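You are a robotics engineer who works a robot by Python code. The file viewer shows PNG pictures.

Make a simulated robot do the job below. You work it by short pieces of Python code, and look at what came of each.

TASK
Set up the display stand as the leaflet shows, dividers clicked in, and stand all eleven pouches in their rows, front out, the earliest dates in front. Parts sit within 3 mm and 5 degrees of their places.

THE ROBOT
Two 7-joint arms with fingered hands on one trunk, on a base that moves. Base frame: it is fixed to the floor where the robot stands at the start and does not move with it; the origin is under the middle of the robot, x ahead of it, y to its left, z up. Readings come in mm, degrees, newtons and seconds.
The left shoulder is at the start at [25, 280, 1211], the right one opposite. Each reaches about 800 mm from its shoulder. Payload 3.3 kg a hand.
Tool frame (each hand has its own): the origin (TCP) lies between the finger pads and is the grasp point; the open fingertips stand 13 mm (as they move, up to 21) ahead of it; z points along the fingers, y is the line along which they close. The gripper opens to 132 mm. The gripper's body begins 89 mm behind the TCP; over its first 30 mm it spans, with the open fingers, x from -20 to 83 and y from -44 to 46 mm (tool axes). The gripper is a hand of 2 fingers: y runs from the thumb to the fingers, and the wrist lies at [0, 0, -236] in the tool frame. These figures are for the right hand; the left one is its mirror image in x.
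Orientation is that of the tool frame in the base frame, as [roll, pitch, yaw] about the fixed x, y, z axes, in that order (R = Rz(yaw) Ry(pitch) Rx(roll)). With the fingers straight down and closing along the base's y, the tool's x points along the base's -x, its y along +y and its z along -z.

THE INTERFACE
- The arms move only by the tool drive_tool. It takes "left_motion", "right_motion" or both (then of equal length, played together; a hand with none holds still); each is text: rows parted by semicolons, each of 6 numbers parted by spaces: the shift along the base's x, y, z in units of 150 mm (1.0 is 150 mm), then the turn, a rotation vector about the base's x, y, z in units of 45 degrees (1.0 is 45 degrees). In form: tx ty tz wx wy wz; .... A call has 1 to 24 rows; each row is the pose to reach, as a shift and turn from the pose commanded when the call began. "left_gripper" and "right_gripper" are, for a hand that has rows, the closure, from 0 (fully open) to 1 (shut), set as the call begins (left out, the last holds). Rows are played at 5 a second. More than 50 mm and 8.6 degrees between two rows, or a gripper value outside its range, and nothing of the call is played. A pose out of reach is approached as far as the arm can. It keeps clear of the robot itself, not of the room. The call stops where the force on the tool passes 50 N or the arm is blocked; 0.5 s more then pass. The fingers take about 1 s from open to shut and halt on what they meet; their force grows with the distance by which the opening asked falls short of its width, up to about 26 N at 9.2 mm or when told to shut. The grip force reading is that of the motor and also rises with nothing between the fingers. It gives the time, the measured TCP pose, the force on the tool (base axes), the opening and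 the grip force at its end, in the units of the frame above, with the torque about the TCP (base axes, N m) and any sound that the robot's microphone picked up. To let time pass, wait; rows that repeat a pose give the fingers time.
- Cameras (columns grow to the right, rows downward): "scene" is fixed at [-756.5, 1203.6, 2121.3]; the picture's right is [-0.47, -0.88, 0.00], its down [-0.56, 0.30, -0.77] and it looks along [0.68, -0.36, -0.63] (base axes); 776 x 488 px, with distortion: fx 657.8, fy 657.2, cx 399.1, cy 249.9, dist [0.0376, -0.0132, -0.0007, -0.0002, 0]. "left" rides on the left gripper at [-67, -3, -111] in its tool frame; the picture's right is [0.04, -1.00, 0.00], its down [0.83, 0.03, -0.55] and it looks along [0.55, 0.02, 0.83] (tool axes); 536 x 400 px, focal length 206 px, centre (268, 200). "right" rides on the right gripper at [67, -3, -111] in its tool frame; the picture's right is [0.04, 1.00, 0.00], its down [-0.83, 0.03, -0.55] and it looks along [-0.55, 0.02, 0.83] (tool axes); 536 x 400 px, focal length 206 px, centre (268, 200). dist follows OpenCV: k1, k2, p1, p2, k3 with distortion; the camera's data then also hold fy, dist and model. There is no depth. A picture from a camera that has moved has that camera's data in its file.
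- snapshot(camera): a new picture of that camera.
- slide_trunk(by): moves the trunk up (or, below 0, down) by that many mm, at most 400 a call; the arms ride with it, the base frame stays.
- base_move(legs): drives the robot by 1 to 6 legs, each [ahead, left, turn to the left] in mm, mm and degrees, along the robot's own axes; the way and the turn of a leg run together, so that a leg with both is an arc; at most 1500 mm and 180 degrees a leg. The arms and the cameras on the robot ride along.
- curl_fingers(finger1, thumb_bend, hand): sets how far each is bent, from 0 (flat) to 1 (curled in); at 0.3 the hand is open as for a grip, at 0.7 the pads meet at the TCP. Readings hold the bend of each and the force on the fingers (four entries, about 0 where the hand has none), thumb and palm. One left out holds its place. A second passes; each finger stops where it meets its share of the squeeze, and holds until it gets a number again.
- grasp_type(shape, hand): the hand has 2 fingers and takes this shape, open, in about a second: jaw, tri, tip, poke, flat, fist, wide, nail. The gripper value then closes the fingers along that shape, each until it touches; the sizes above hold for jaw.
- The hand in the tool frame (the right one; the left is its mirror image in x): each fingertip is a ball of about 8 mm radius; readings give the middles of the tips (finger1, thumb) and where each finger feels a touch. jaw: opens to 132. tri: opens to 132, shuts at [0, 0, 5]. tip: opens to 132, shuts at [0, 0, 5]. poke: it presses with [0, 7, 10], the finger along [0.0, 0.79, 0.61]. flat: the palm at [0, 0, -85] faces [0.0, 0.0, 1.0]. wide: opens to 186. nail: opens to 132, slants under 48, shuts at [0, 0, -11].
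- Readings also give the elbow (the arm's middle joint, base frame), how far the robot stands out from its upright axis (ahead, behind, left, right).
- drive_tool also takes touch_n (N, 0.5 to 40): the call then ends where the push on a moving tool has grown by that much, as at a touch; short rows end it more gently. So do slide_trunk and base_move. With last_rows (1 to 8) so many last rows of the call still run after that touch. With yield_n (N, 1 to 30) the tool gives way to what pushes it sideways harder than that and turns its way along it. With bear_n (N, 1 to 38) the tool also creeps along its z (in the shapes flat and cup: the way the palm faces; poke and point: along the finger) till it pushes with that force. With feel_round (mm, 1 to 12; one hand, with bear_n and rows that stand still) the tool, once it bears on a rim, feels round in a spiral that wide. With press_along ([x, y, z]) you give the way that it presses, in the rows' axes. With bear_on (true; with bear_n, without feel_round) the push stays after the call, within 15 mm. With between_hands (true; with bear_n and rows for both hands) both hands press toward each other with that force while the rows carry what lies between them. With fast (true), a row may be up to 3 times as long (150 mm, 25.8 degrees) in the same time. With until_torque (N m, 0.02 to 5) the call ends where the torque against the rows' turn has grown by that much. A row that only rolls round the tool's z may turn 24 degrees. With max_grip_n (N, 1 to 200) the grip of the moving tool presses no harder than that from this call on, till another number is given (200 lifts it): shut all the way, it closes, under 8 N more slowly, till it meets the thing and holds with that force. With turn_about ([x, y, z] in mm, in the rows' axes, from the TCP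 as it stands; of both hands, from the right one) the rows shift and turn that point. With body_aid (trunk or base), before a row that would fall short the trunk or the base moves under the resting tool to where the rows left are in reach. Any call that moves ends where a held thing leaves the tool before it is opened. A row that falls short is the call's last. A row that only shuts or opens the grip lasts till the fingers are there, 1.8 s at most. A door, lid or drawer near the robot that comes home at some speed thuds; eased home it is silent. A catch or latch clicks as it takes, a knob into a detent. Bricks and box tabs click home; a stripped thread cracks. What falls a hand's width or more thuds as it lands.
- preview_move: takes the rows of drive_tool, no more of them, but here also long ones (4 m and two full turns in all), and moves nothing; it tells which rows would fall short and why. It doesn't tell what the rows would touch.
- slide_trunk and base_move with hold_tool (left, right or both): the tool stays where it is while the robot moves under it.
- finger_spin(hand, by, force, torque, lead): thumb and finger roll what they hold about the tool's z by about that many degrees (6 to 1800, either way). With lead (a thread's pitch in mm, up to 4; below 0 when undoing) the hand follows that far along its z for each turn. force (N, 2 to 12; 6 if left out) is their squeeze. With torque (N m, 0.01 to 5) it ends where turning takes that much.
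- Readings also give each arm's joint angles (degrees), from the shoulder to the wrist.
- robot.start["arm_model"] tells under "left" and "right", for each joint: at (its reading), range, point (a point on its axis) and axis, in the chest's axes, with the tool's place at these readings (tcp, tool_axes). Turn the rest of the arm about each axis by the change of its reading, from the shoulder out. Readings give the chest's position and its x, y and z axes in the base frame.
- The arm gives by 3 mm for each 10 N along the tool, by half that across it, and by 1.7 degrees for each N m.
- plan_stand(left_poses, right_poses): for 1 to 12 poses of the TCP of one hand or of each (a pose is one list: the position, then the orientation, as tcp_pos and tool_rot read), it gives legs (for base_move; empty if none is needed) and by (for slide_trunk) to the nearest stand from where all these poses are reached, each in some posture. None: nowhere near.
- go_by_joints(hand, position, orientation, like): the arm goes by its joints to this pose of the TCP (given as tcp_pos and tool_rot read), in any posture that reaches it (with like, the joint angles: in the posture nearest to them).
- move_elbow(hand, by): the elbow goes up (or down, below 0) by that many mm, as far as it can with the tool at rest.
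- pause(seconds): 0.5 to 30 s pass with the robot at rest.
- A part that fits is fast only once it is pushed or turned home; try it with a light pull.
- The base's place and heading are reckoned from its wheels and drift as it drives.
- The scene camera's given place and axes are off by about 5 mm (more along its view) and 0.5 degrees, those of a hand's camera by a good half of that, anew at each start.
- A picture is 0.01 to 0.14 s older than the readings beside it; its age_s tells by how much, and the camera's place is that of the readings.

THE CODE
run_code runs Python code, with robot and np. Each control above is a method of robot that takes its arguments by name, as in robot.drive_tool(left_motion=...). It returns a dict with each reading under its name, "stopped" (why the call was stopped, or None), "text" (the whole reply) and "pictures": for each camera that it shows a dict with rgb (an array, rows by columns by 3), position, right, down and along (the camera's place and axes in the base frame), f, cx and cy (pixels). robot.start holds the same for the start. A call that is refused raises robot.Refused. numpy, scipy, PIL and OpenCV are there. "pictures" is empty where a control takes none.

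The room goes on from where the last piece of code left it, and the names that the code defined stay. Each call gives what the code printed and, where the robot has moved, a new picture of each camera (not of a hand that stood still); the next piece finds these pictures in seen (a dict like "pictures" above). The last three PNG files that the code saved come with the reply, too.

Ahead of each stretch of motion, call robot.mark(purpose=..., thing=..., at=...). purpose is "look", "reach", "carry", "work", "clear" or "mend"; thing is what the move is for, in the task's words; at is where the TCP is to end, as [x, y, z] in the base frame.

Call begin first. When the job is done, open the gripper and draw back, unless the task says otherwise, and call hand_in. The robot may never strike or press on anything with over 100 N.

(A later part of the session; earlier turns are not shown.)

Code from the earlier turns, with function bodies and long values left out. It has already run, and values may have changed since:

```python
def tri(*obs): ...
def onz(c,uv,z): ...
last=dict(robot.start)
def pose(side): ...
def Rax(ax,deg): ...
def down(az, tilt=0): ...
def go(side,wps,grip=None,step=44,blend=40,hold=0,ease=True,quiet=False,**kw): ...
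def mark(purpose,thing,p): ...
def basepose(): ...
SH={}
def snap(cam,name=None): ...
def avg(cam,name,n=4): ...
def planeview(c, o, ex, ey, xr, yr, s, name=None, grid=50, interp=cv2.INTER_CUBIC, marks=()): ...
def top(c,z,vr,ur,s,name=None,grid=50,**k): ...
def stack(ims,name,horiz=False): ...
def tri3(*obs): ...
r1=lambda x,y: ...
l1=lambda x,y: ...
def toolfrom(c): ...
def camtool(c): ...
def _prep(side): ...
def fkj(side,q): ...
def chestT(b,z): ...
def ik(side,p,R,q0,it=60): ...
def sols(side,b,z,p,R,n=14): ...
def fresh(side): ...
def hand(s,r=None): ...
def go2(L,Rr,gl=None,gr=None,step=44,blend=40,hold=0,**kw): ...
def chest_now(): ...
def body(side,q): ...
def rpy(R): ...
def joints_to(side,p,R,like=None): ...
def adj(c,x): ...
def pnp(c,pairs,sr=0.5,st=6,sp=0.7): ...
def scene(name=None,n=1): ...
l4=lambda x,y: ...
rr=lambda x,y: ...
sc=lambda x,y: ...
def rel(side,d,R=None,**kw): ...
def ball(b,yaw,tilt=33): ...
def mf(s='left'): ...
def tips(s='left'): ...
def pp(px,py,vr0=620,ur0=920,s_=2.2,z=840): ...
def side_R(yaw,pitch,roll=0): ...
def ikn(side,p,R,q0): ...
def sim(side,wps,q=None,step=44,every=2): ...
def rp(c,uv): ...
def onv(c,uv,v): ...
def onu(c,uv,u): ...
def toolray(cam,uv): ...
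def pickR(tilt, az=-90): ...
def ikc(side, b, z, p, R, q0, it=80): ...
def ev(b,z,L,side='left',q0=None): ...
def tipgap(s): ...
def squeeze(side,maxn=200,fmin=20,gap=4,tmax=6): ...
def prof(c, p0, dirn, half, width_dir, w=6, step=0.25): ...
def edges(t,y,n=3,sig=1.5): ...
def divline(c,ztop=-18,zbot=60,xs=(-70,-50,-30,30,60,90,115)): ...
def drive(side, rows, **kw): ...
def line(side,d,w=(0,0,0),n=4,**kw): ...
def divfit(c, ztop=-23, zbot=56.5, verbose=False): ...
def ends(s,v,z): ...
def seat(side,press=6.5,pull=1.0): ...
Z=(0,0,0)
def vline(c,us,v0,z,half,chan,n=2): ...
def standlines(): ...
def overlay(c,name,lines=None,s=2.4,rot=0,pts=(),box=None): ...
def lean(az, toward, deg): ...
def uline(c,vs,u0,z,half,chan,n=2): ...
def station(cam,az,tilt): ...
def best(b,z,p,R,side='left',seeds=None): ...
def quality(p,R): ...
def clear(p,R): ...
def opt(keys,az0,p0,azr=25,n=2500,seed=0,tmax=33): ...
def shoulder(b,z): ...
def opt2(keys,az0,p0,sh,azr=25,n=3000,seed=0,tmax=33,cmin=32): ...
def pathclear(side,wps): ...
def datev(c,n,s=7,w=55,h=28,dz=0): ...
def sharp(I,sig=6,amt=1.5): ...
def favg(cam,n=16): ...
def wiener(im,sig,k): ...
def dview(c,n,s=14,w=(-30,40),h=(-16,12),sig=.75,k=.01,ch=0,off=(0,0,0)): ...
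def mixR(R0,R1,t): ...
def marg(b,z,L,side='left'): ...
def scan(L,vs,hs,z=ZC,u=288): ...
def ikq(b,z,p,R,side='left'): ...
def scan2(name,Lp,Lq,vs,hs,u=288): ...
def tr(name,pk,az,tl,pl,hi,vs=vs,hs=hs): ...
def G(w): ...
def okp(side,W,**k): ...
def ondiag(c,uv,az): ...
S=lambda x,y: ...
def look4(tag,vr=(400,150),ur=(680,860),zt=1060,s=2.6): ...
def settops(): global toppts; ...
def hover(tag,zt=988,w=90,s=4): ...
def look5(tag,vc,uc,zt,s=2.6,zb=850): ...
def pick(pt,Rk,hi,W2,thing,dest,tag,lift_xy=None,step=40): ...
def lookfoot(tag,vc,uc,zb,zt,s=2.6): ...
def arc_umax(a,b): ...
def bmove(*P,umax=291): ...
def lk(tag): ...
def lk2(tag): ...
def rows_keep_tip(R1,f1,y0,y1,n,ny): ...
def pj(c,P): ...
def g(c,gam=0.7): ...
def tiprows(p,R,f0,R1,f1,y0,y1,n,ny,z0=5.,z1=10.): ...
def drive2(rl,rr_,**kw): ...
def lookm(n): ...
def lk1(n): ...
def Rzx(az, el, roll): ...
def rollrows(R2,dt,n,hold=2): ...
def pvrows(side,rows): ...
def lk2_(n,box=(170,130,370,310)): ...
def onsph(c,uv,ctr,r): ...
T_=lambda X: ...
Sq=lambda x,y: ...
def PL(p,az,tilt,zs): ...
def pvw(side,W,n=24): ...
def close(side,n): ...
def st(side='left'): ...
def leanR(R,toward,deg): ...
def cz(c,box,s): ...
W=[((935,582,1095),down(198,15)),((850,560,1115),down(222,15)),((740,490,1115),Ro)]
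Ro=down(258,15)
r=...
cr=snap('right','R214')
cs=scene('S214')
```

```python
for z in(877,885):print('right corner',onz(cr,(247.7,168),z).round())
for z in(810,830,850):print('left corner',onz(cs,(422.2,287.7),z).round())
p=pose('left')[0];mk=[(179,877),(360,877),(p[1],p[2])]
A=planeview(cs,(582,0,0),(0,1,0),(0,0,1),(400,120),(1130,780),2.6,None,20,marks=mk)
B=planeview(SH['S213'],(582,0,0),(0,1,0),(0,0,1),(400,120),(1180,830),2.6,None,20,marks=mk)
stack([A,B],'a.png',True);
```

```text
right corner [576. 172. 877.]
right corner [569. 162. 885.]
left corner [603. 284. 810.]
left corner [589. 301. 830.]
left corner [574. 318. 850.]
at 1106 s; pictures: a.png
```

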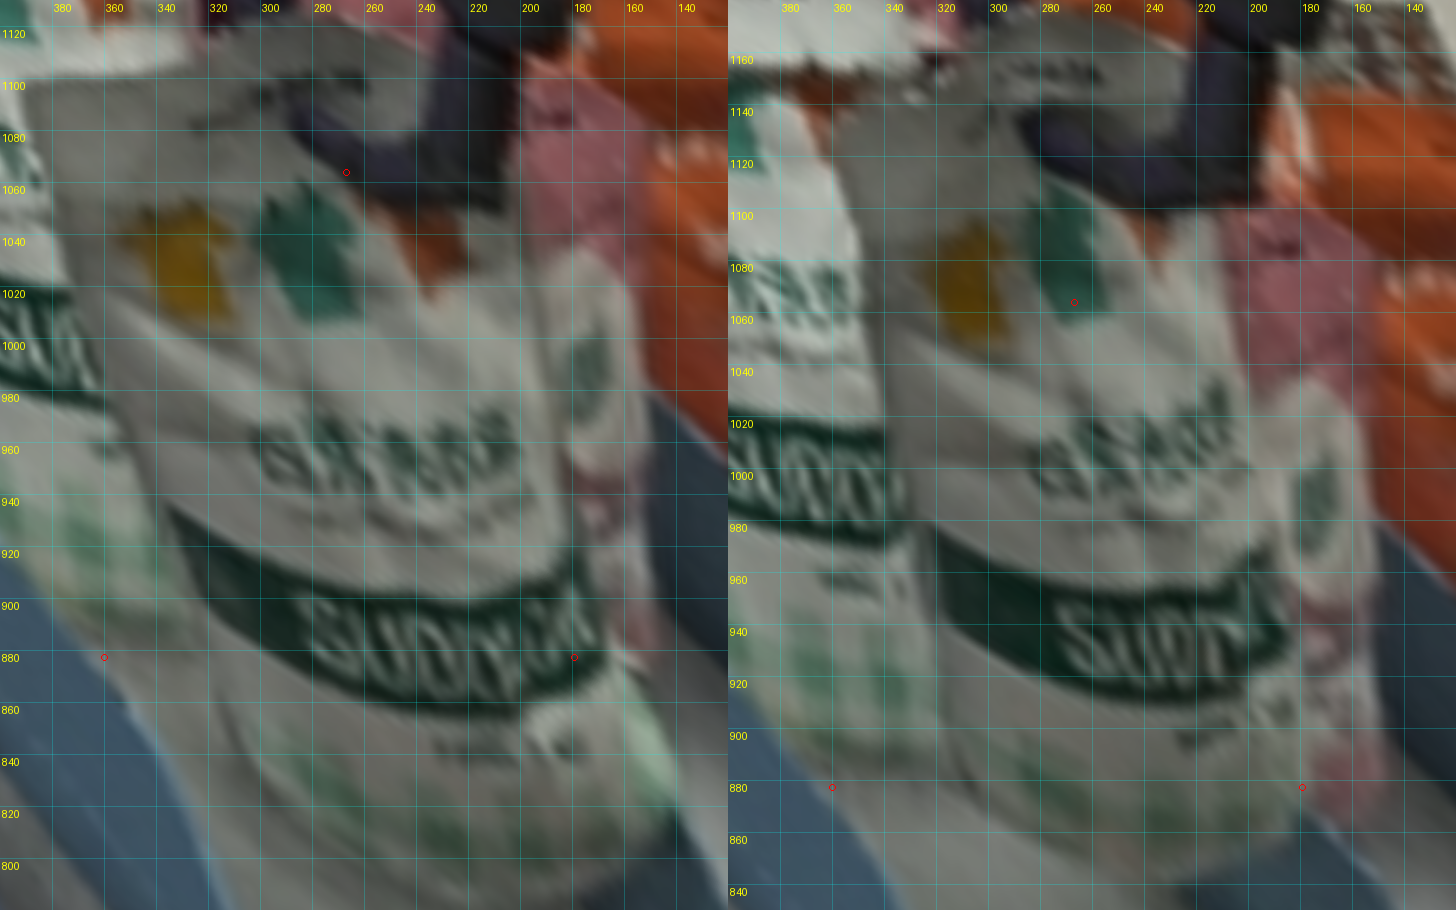

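```python
mark('mend','white pouch 09 JAN 28',(586,286,1025))
Ro=down(259,18)
r=go('left',[((586,272,1098),down(258,16)),((586,287,1112),Ro)],step=14,quiet=True);st()
cr=snap('right','R215');cs=scene('S215')
p=pose('left')[0];mk=[(179,877),(360,877),(p[1],p[2])]
stack([cz(cr,(200,120,300,250),7),planeview(cs,(582,0,0),(0,1,0),(0,0,1),(400,120),(1180,830),2.6,None,20,marks=mk)],'a.png',True);
```

```text
>> left joints allow a turn about the tool's z of: [170.0, -170.0]
  >> stops so far: 2
   t 1107.8 p [ 586.  286. 1110.] F [  0.9   0.4 -12.8] gap 2.0 gf 26.4 [[-0.6, 12.7, 9.3], [0.4, -3.9, 2.5]] None
at 1108 s; pictures: scene, left, a.png
```

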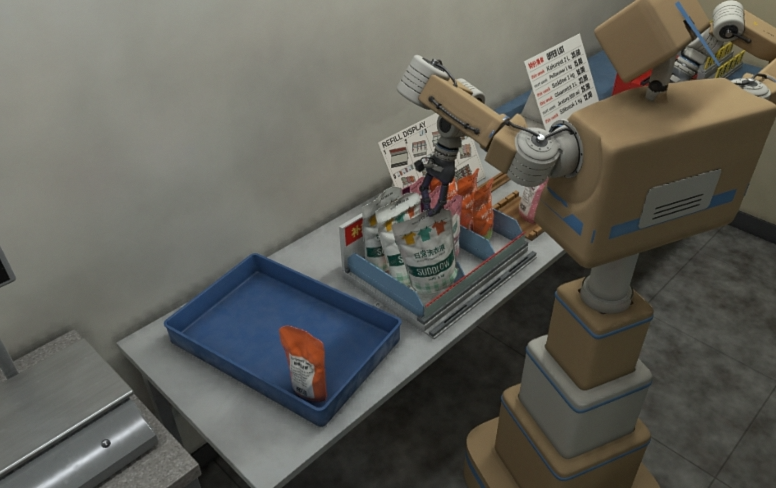

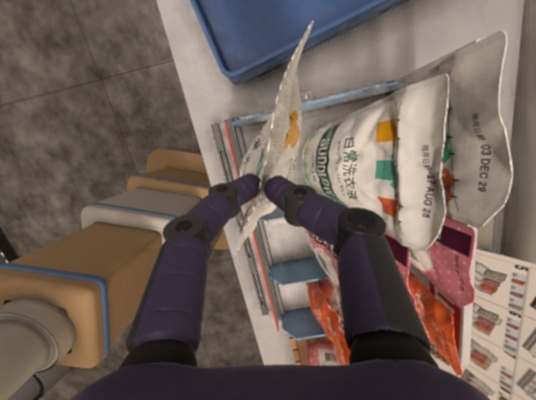

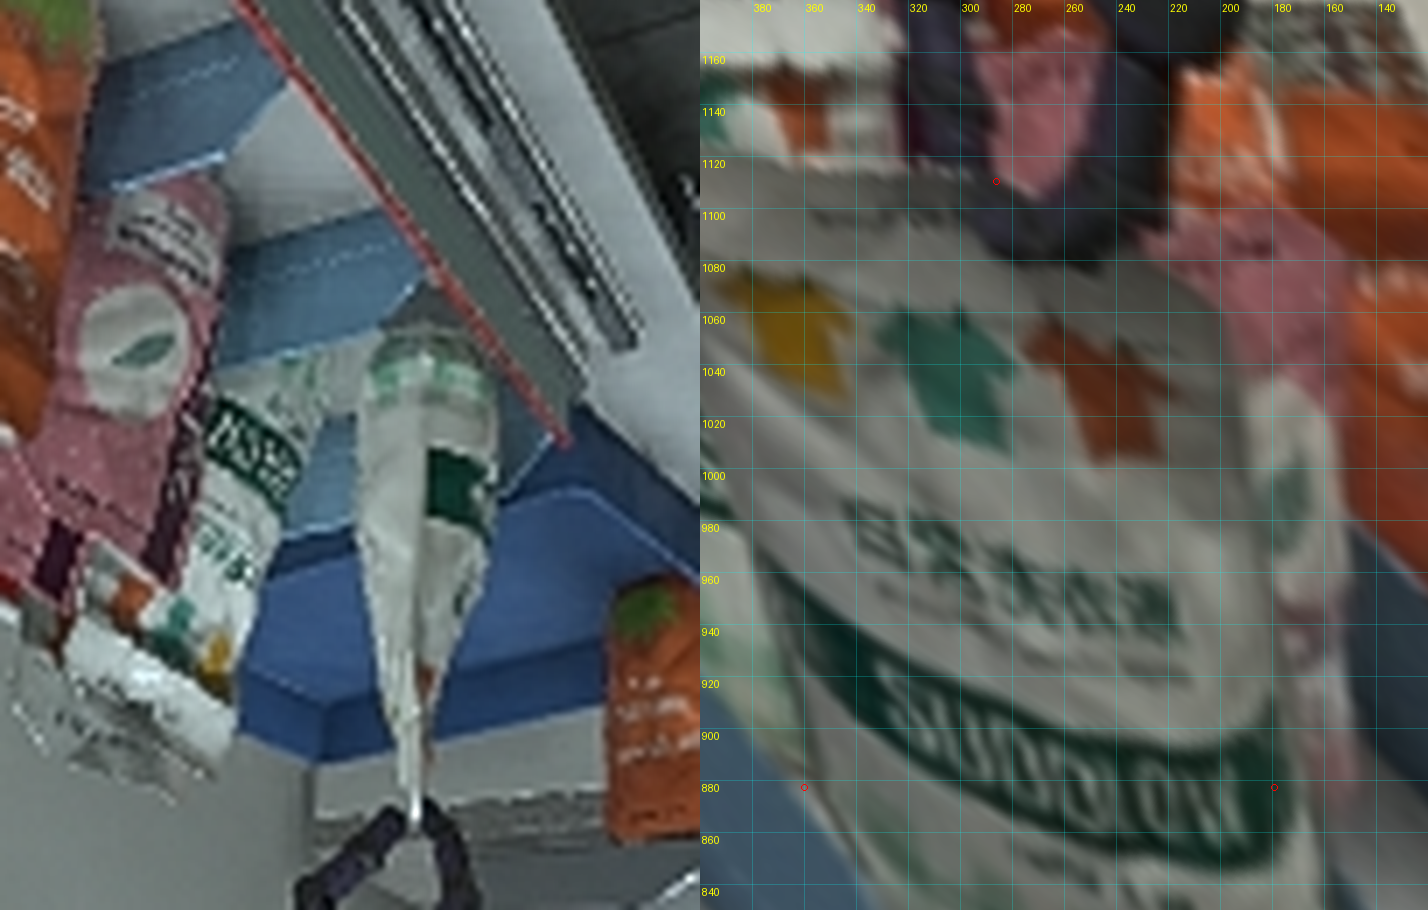

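```python
p0,R0=pose('left')
rows=[((0.5*k,-1.5*k,-7*k),(0,0,min(22,5*k))) for k in range(1,8)]
r=drive('left',rows);st()
cr=snap('right','R216');cs=scene('S216');cl=snap('left','L216')
stack([cz(cr,(200,120,300,250),7),cz(cs,(360,170,480,310),6.3)],'a.png',True);
```

```text
>> left joints allow a turn about the tool's z of: [180.0, -160.0]
  >> stops so far: 2
t 1112.9 stopped: None {}
left p [ 589.8  277.4 1060.8] z [-0.06, 0.307, -0.95] x [0.176, -0.933, -0.312] F [ 0.1 -0.  -0.3] M [0.02, 0.0, -0.04] w 0.0 gf 26.2 
   q [101.4, 24.9, -129.9, 94.1, -72.4, 11.3, 8.9] elbow [ 548.6  347.7 1462.6]
   t 1112.9 p [ 590.  277. 1061.] F [ 0.1 -0.  -0.3] gap -5.8 gf 26.2 [[-0.1, 9.5, 8.0], [0.6, 3.1, 0.1]] None
at 1113 s; pictures: scene, left, a.png
```

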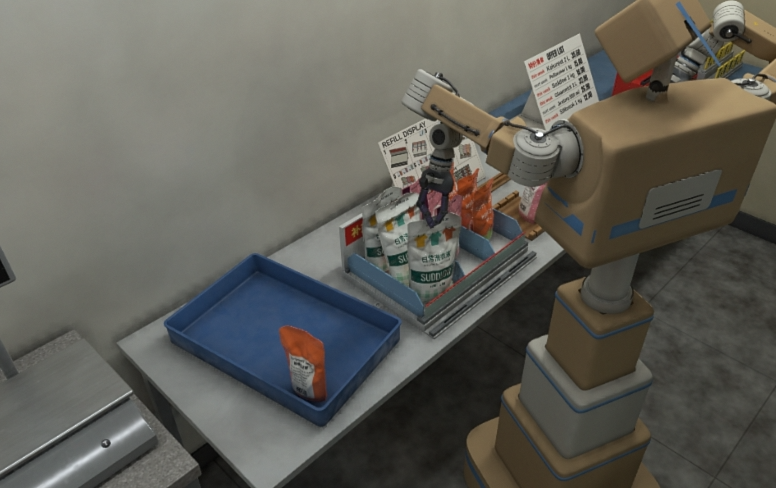

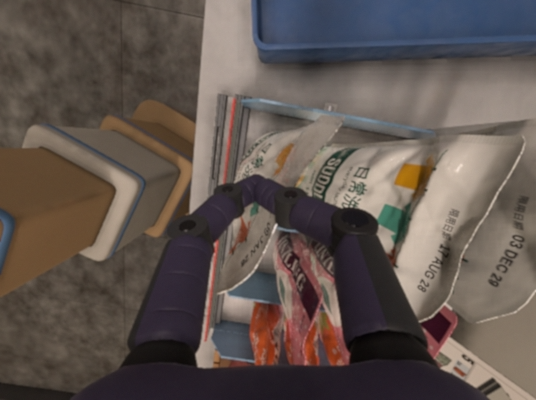

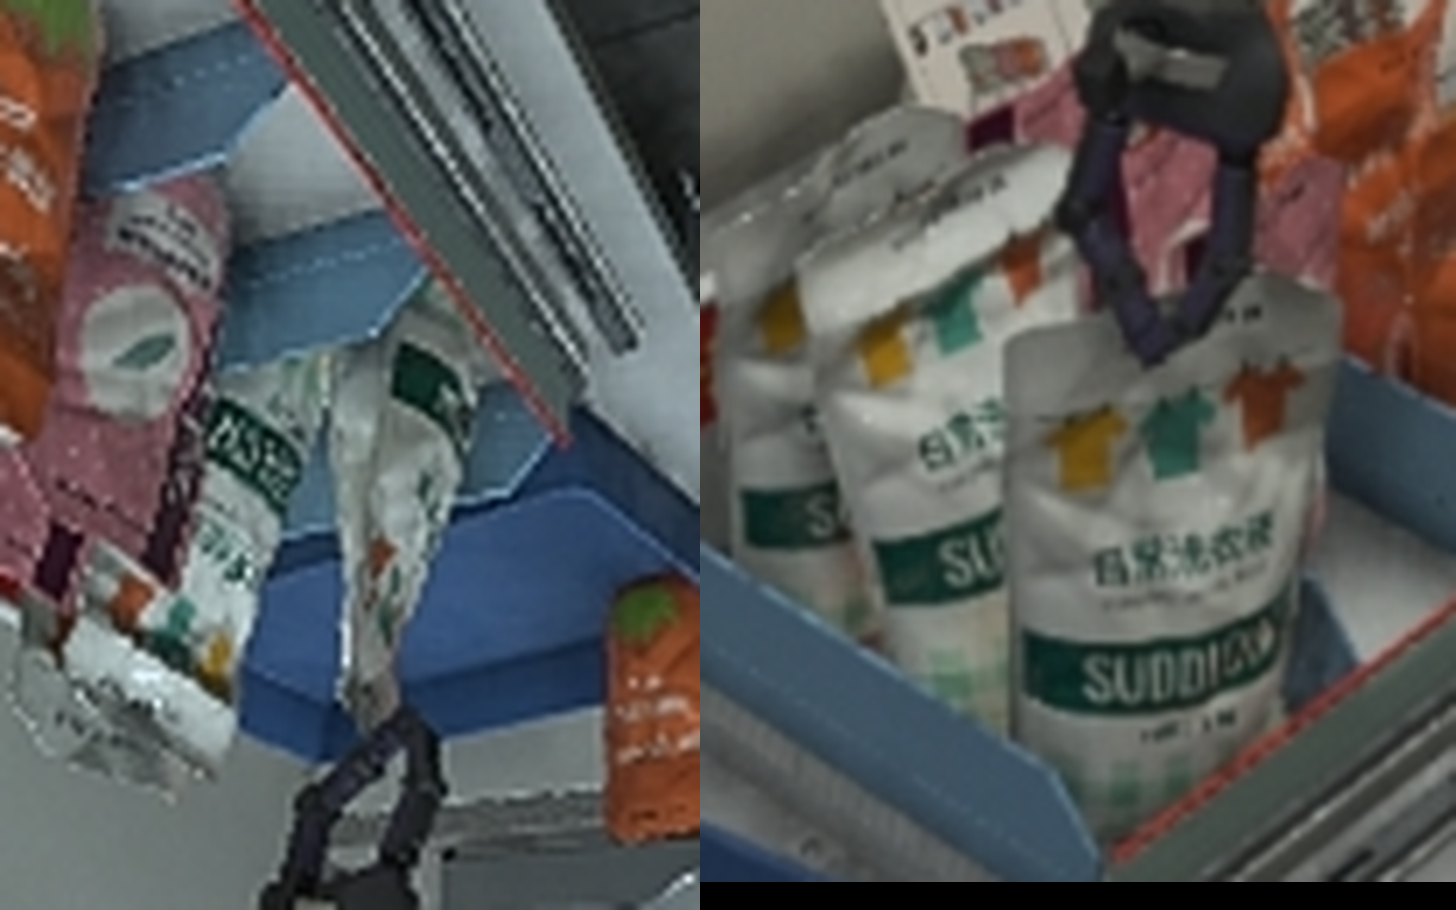

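```python
cl=avg('left','L216',3);cr=avg('right','R216',3);cs=scene('S216',3)
S=lambda x,y:(360+(x-700)/6.3-.5,170+y/6.3-.5)
print('left top',tri((cl,(340,121)),(cs,S(1007,340))))
print('right top',tri((cl,(219,293)),(cs,S(1338,300))))
print(tips())
A=top(cl,1050,(400,140),(480,750),2.8,None,20);B=top(cl,860,(400,140),(480,750),2.8,None,20)
stack([A,B],'a.png',True)
stack([top(cs,805,(400,140),(480,750),2.8,None,20),cz(cl,(180,80,400,330),3.02)],'b.png',True);
```

```text
left top (array([ 625.8,  323.6, 1057.1]), array([0.5, 0.5]))
right top (array([ 562.5,  172.5, 1031.1]), array([1.5, 1.5]))
[array([ 580. ,  278.2, 1053.2]), array([ 586.8,  276.3, 1060.5])]
at 1116 s; pictures: a.png, b.png
```

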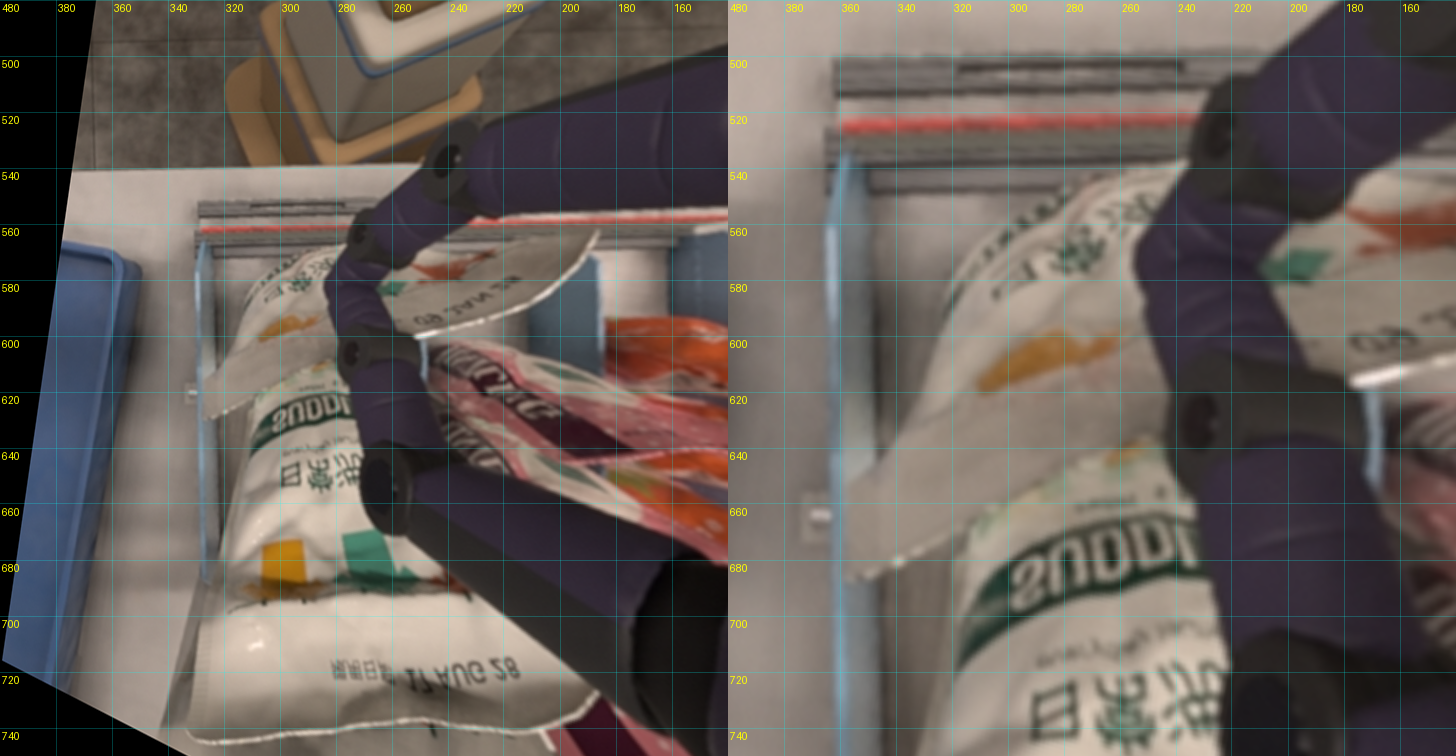

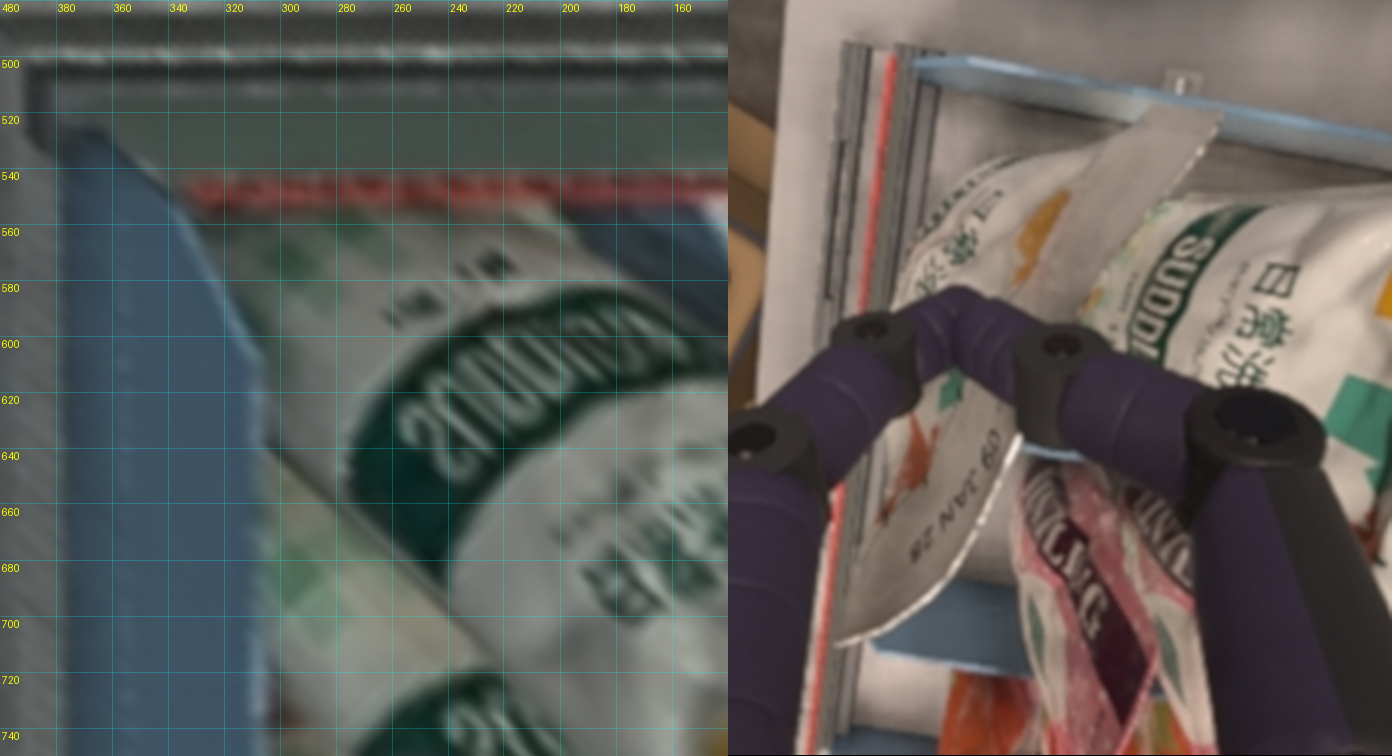

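```python
mark('mend','white pouch 09 JAN 28',(596,257,987))
Ro=lean(250,340,5)@Rax([0,1,0],-10)
print(Ro.round(2))
r=go('left',[((590,274,1082),down(275,16))],quiet=True,step=14);st()
W=[((601,254,1085),Ro)]
if pvw('left',W+[((595,257,987),Ro)]):
    r=go('left',W,quiet=True,step=14,grip=G(62),hold=1);st()
    hover('217',1050,100,3.6)
```

```text
[[-0.3 -0.9 -0. ]
 [-0.9  0.3  0.2]
 [-0.2  0.1 -1. ]]
  >> left joints allow a turn about the tool's z of: [180.0, -170.0]
  >> stops so far: 2
   t 1117.4 p [ 591.  273. 1081.] F [ 1.1 -1.2 -0.5] gap -5.8 gf 25.7 [[-0.1, 9.5, 8.0], [0.6, 3.1, 0.1]] None
every row is in reach
  >> left joints allow a turn about the tool's z of: [150.0, -200.0]
  >> stops so far: 2
   t 1120.6 p [ 600.  255. 1085.] F [ 0.1  0.1 -0.3] gap 62.4 gf 0.0 [[0.1, 39.5, 5.1], [-0.9, -38.9, 4.8]] None
cam [ 630.2  293.6 1204.6]
at 1121 s; pictures: scene, left, a.png
```

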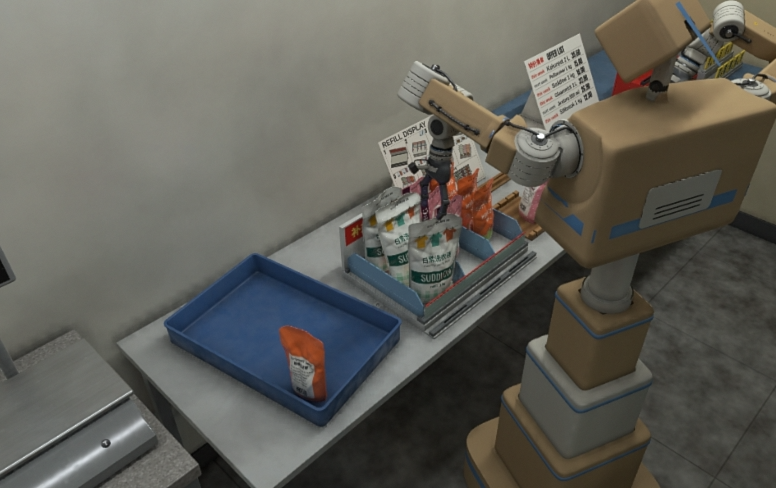

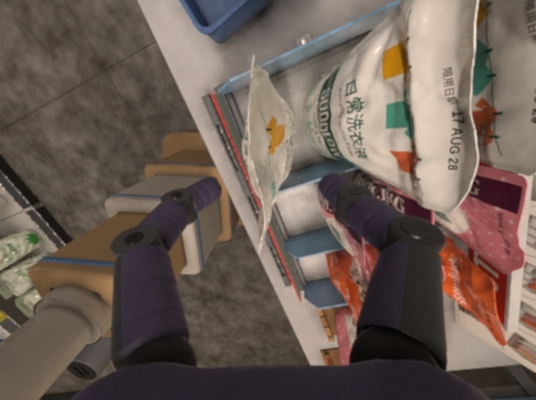

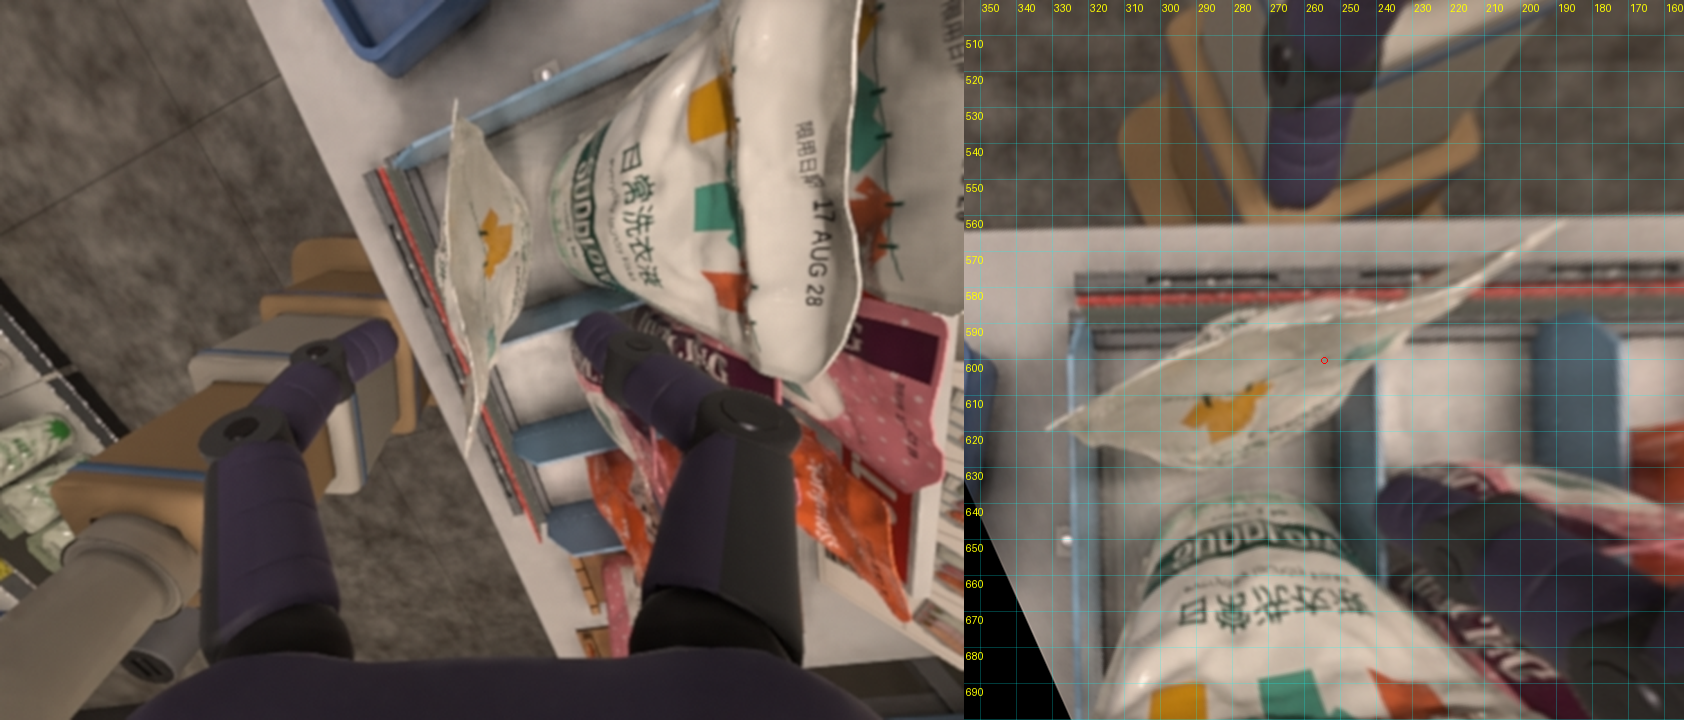

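```python
Ro=down(249,10)
r=go('left',[((588,259,1068),Ro),((587,261,984),Ro)],step=20,quiet=True,touch_n=3);st()
if not r['stopped']:
    close('left',24)
    r=go('left',[((587,263,1008),Ro),((588,268,1010),down(268,10))],step=8,quiet=True);st()
    cl=snap('left','L218');cr=snap('right','R218');cs=scene('S218')
    stack([cz(cr,(200,120,300,250),7),cz(cs,(360,170,480,310),6.3)],'a.png',True)
    stack([top(cl,1060,(400,140),(480,750),2.8,None,20),top(cl,880,(400,140),(480,750),2.8,None,20)],'b.png',True)
```

```text
>> left joints allow a turn about the tool's z of: [150.0, -200.0]
  >> stops so far: 2
   t 1125.1 p [588. 261. 985.] F [-0.7  1.2 -0.4] gap 62.4 gf 0.1 [[0.1, 39.5, 5.1], [-0.9, -38.9, 4.8]] None
closed 1127.6 gap 1.4 gf 24.0 [[-0.3, 11.3, 5.1], [0.0, -5.9, 2.2]] [ 0.3 -0.2 -0.1]
  >> left joints allow a turn about the tool's z of: [170.0, -180.0]
  >> stops so far: 2
   t 1131.8 p [ 589.  266. 1012.] F [ 0.3 -0.7 -5.7] gap 1.9 gf 23.7 [[0.2, -1.3, -5.8], [-0.1, -14.4, 6.4]] None
at 1132 s; pictures: scene, left, a.png, b.png
```

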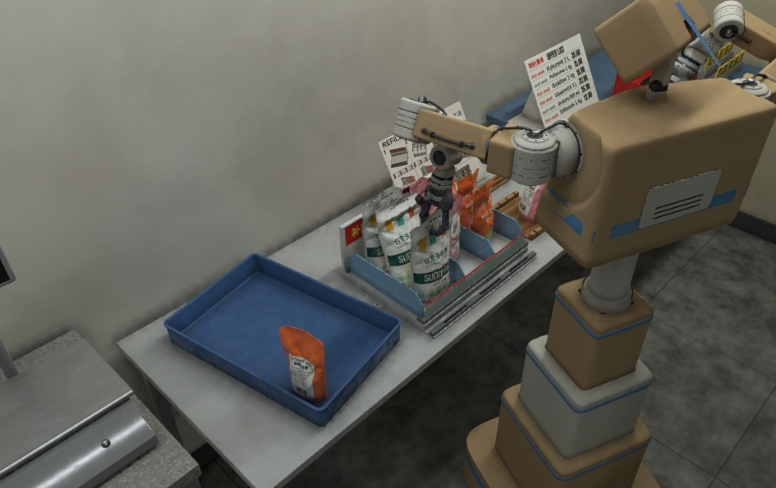

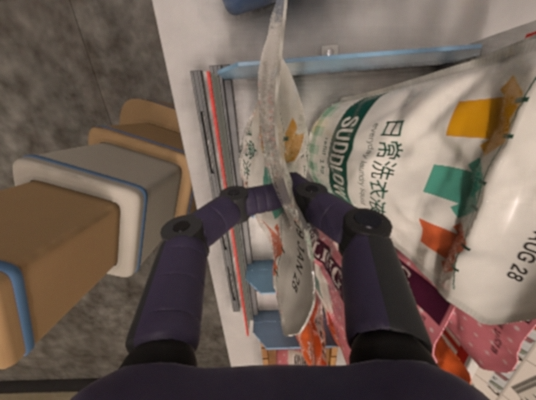

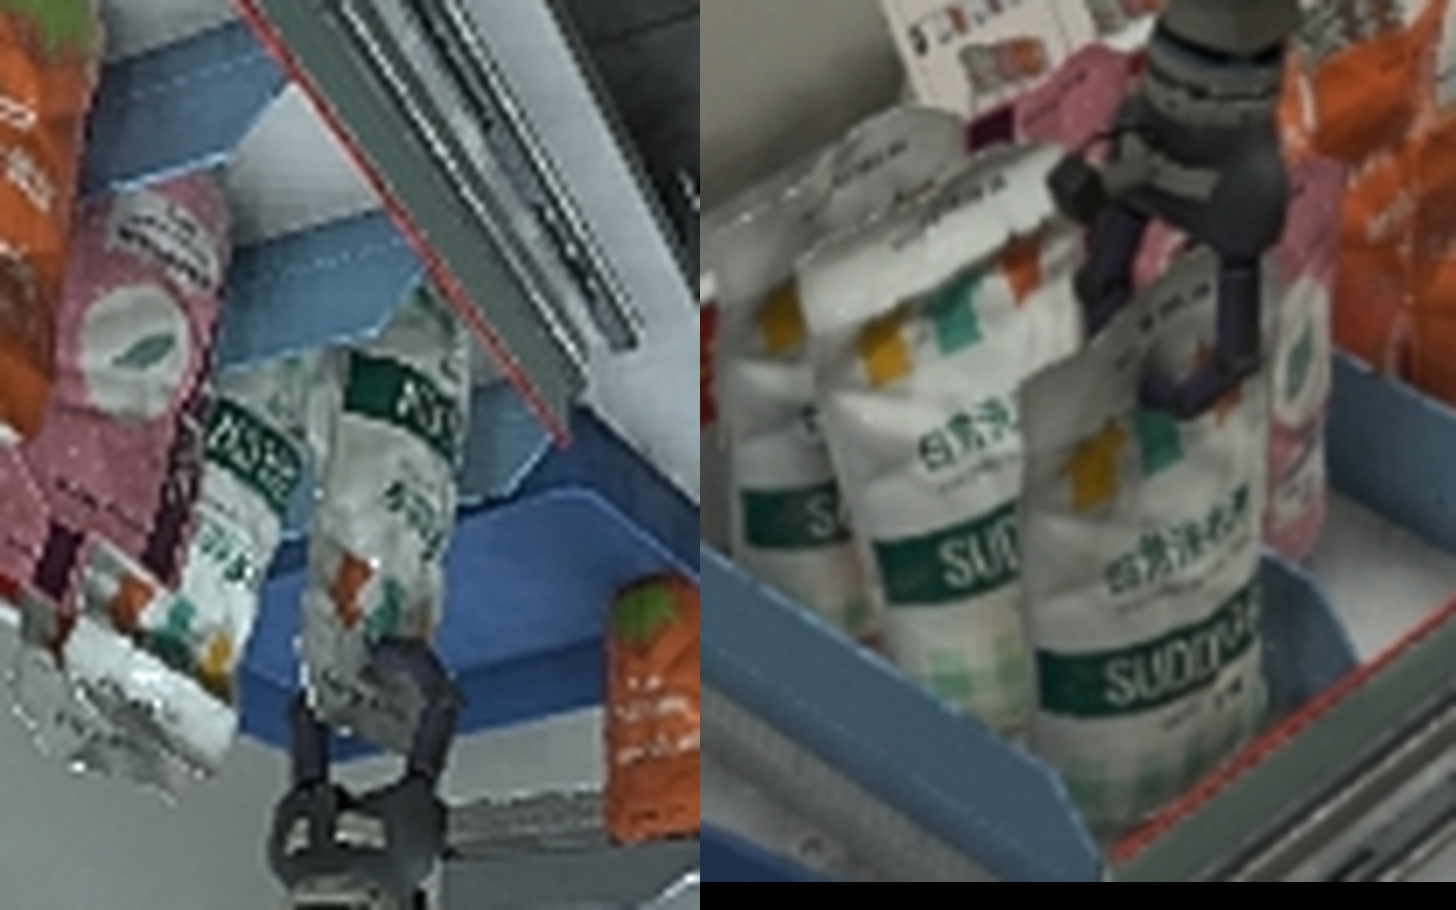

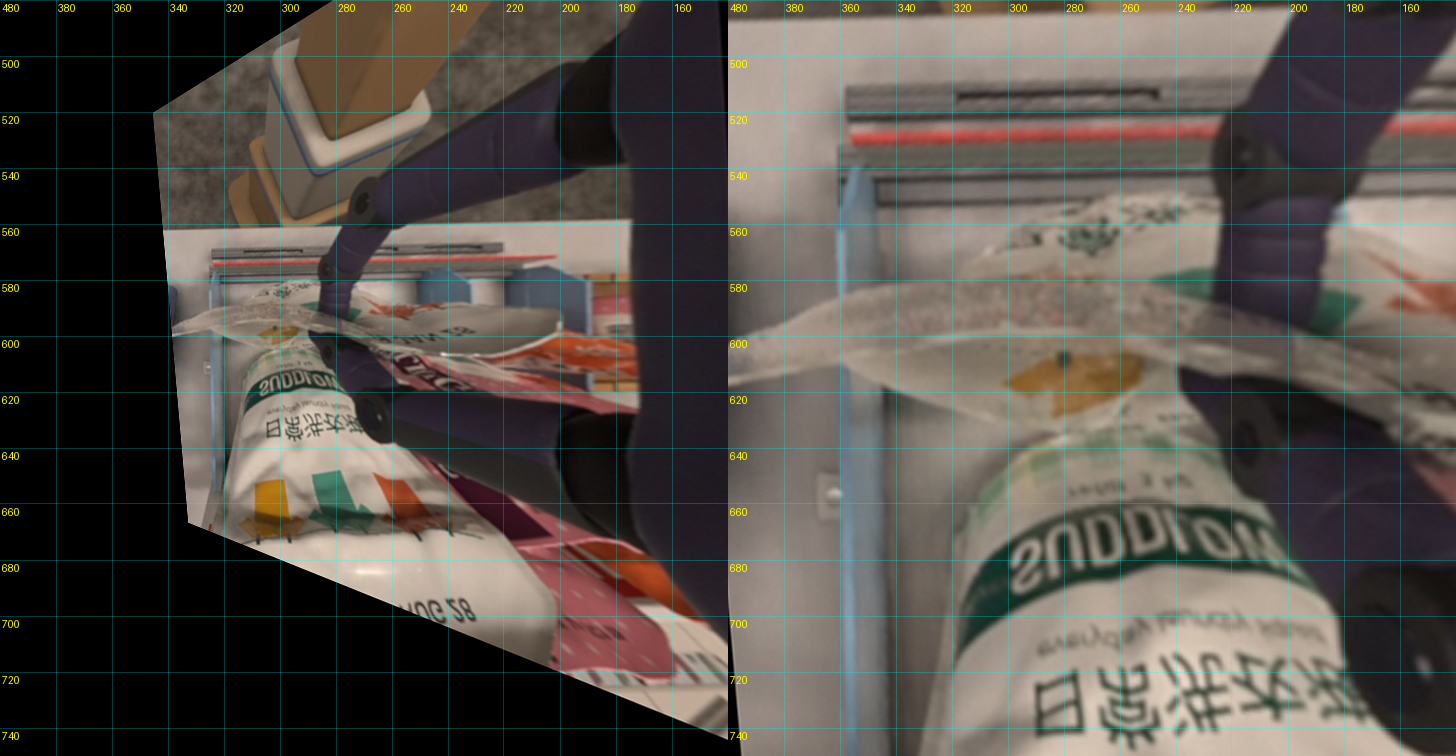

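```python
r=drive('left',[((0,0,-3),Z),((0,0,-6),Z),((0,0,-9),Z)]);st()
mark('clear','white pouch 09 JAN 28',(590,267,1110))
r=drive('left',[((0,0,0),Z),((0,0,0),Z),((0,0,1),Z),((1,0,3),Z),((2,0,5),Z)],left_gripper=G(56));st()
cr=avg('right','R219',2);cs=scene('S219',2)
stack([cz(cr,(200,120,300,250),7),cz(cs,(360,170,480,310),6.3)],'a.png',True);
```

```text
>> left joints allow a turn about the tool's z of: [170.0, -180.0]
  >> stops so far: 2
t 1133.6 stopped: None {}
left p [ 587.5  265.4 1006.3] z [0.008, 0.184, -0.983] x [-0.043, -0.982, -0.184] F [-0.2 -0.6  2.2] M [0.02, -0.03, -0.06] w 4.5 gf 23.6 
   q [89.1, 32.4, -119.6, 95.4, -70.4, -4.8, -6.4] elbow [ 550.2  384.2 1410.7]
   t 1133.6 p [ 587.  265. 1006.] F [-0.2 -0.6  2.2] gap 0.8 gf 23.6 [[-0.5, -0.8, -3.5], [-0.1, -14.4, 6.4]] None
  >> left joints allow a turn about the tool's z of: [170.0, -180.0]
  >> stops so far: 2
t 1136.5 stopped: None {}
left p [ 589.7  266.1 1007.7] z [0.011, 0.177, -0.984] x [-0.031, -0.984, -0.177] F [ 0.3 -0.6  0.2] M [0.02, -0.02, 0.01] w 56.9 gf 0.0 
   q [89.2, 32.9, -119.3, 95.6, -70.5, -5.0, -6.1] elbow [ 552.8  384.2 1408.3]
   t 1136.5 p [ 590.  266. 1008.] F [ 0.3 -0.6  0.2] gap 56.0 gf 0.0 [[-0.3, 35.7, 4.7], [-0.6, -36.3, 4.1]] None
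at 1137 s; pictures: scene, left, a.png
```

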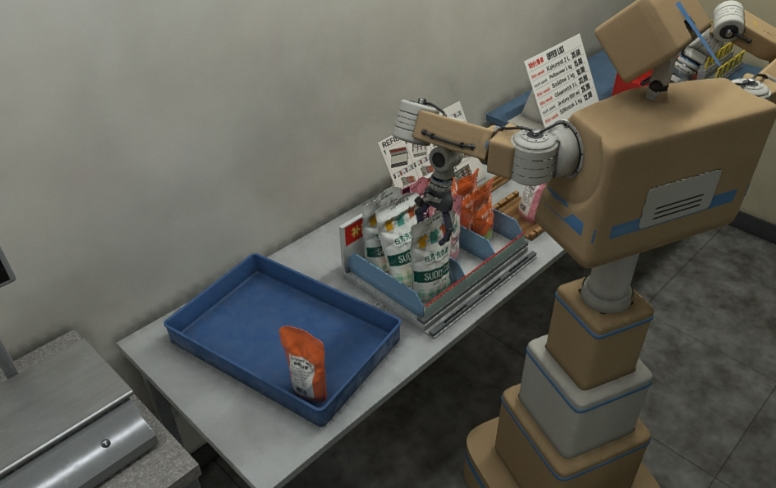

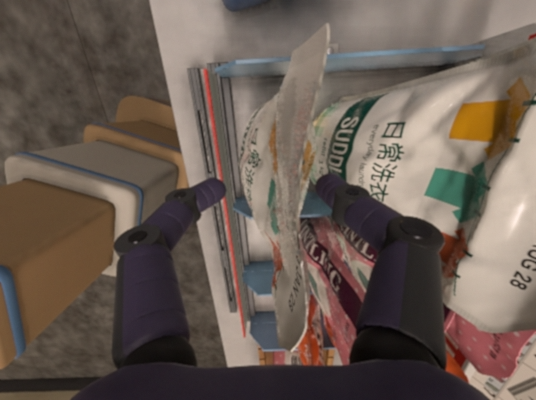

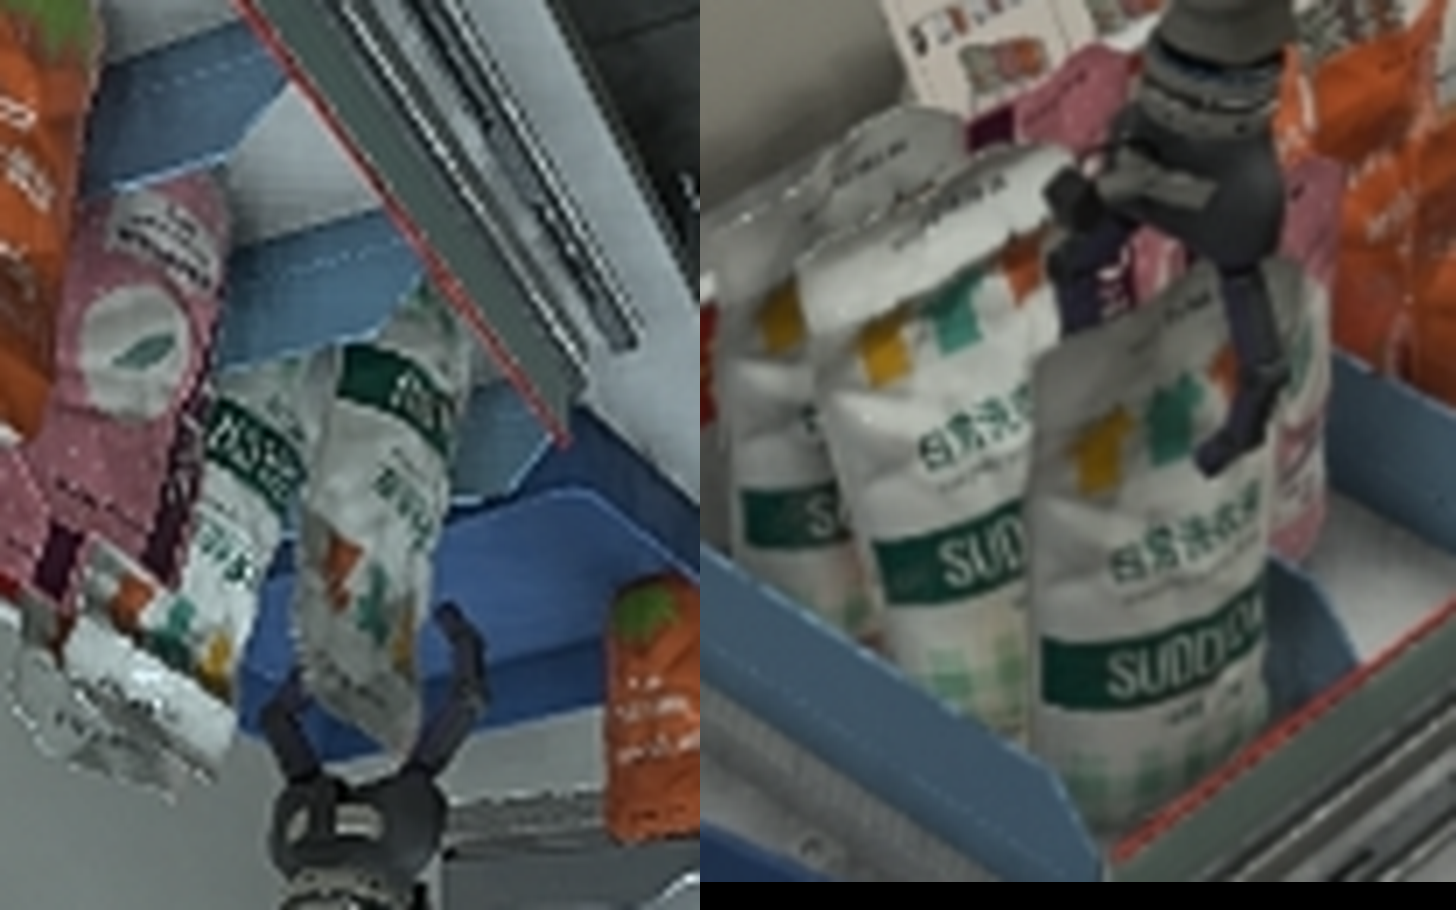

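```python
Ro=down(268,10)
r=go('left',[((598,266,1050),Ro),((612,275,1125),Ro)],step=24,quiet=True);st()
cl=avg('left','L220',3);cr=avg('right','R220',3);cs=scene('S220',3)
stack([top(cl,1055,(400,140),(520,830),2.7,None,20),top(cl,800,(400,140),(520,830),2.7,None,20)],'a.png',True);print(cl['position'])
stack([cz(cr,(180,140,290,260),7.5),cz(cs,(345,170,475,320),6)],'b.png',True);
```

```text
>> left joints allow a turn about the tool's z of: [170.0, -180.0]
  >> stops so far: 2
   t 1139.2 p [ 612.  275. 1125.] F [-0.1 -0.4 -0.2] gap 56.0 gf 0.0 [[-0.3, 35.7, 4.7], [-0.6, -36.3, 4.1]] None
[ 617.   322.6 1245.2]
at 1139 s; pictures: scene, left, a.png, b.png
```

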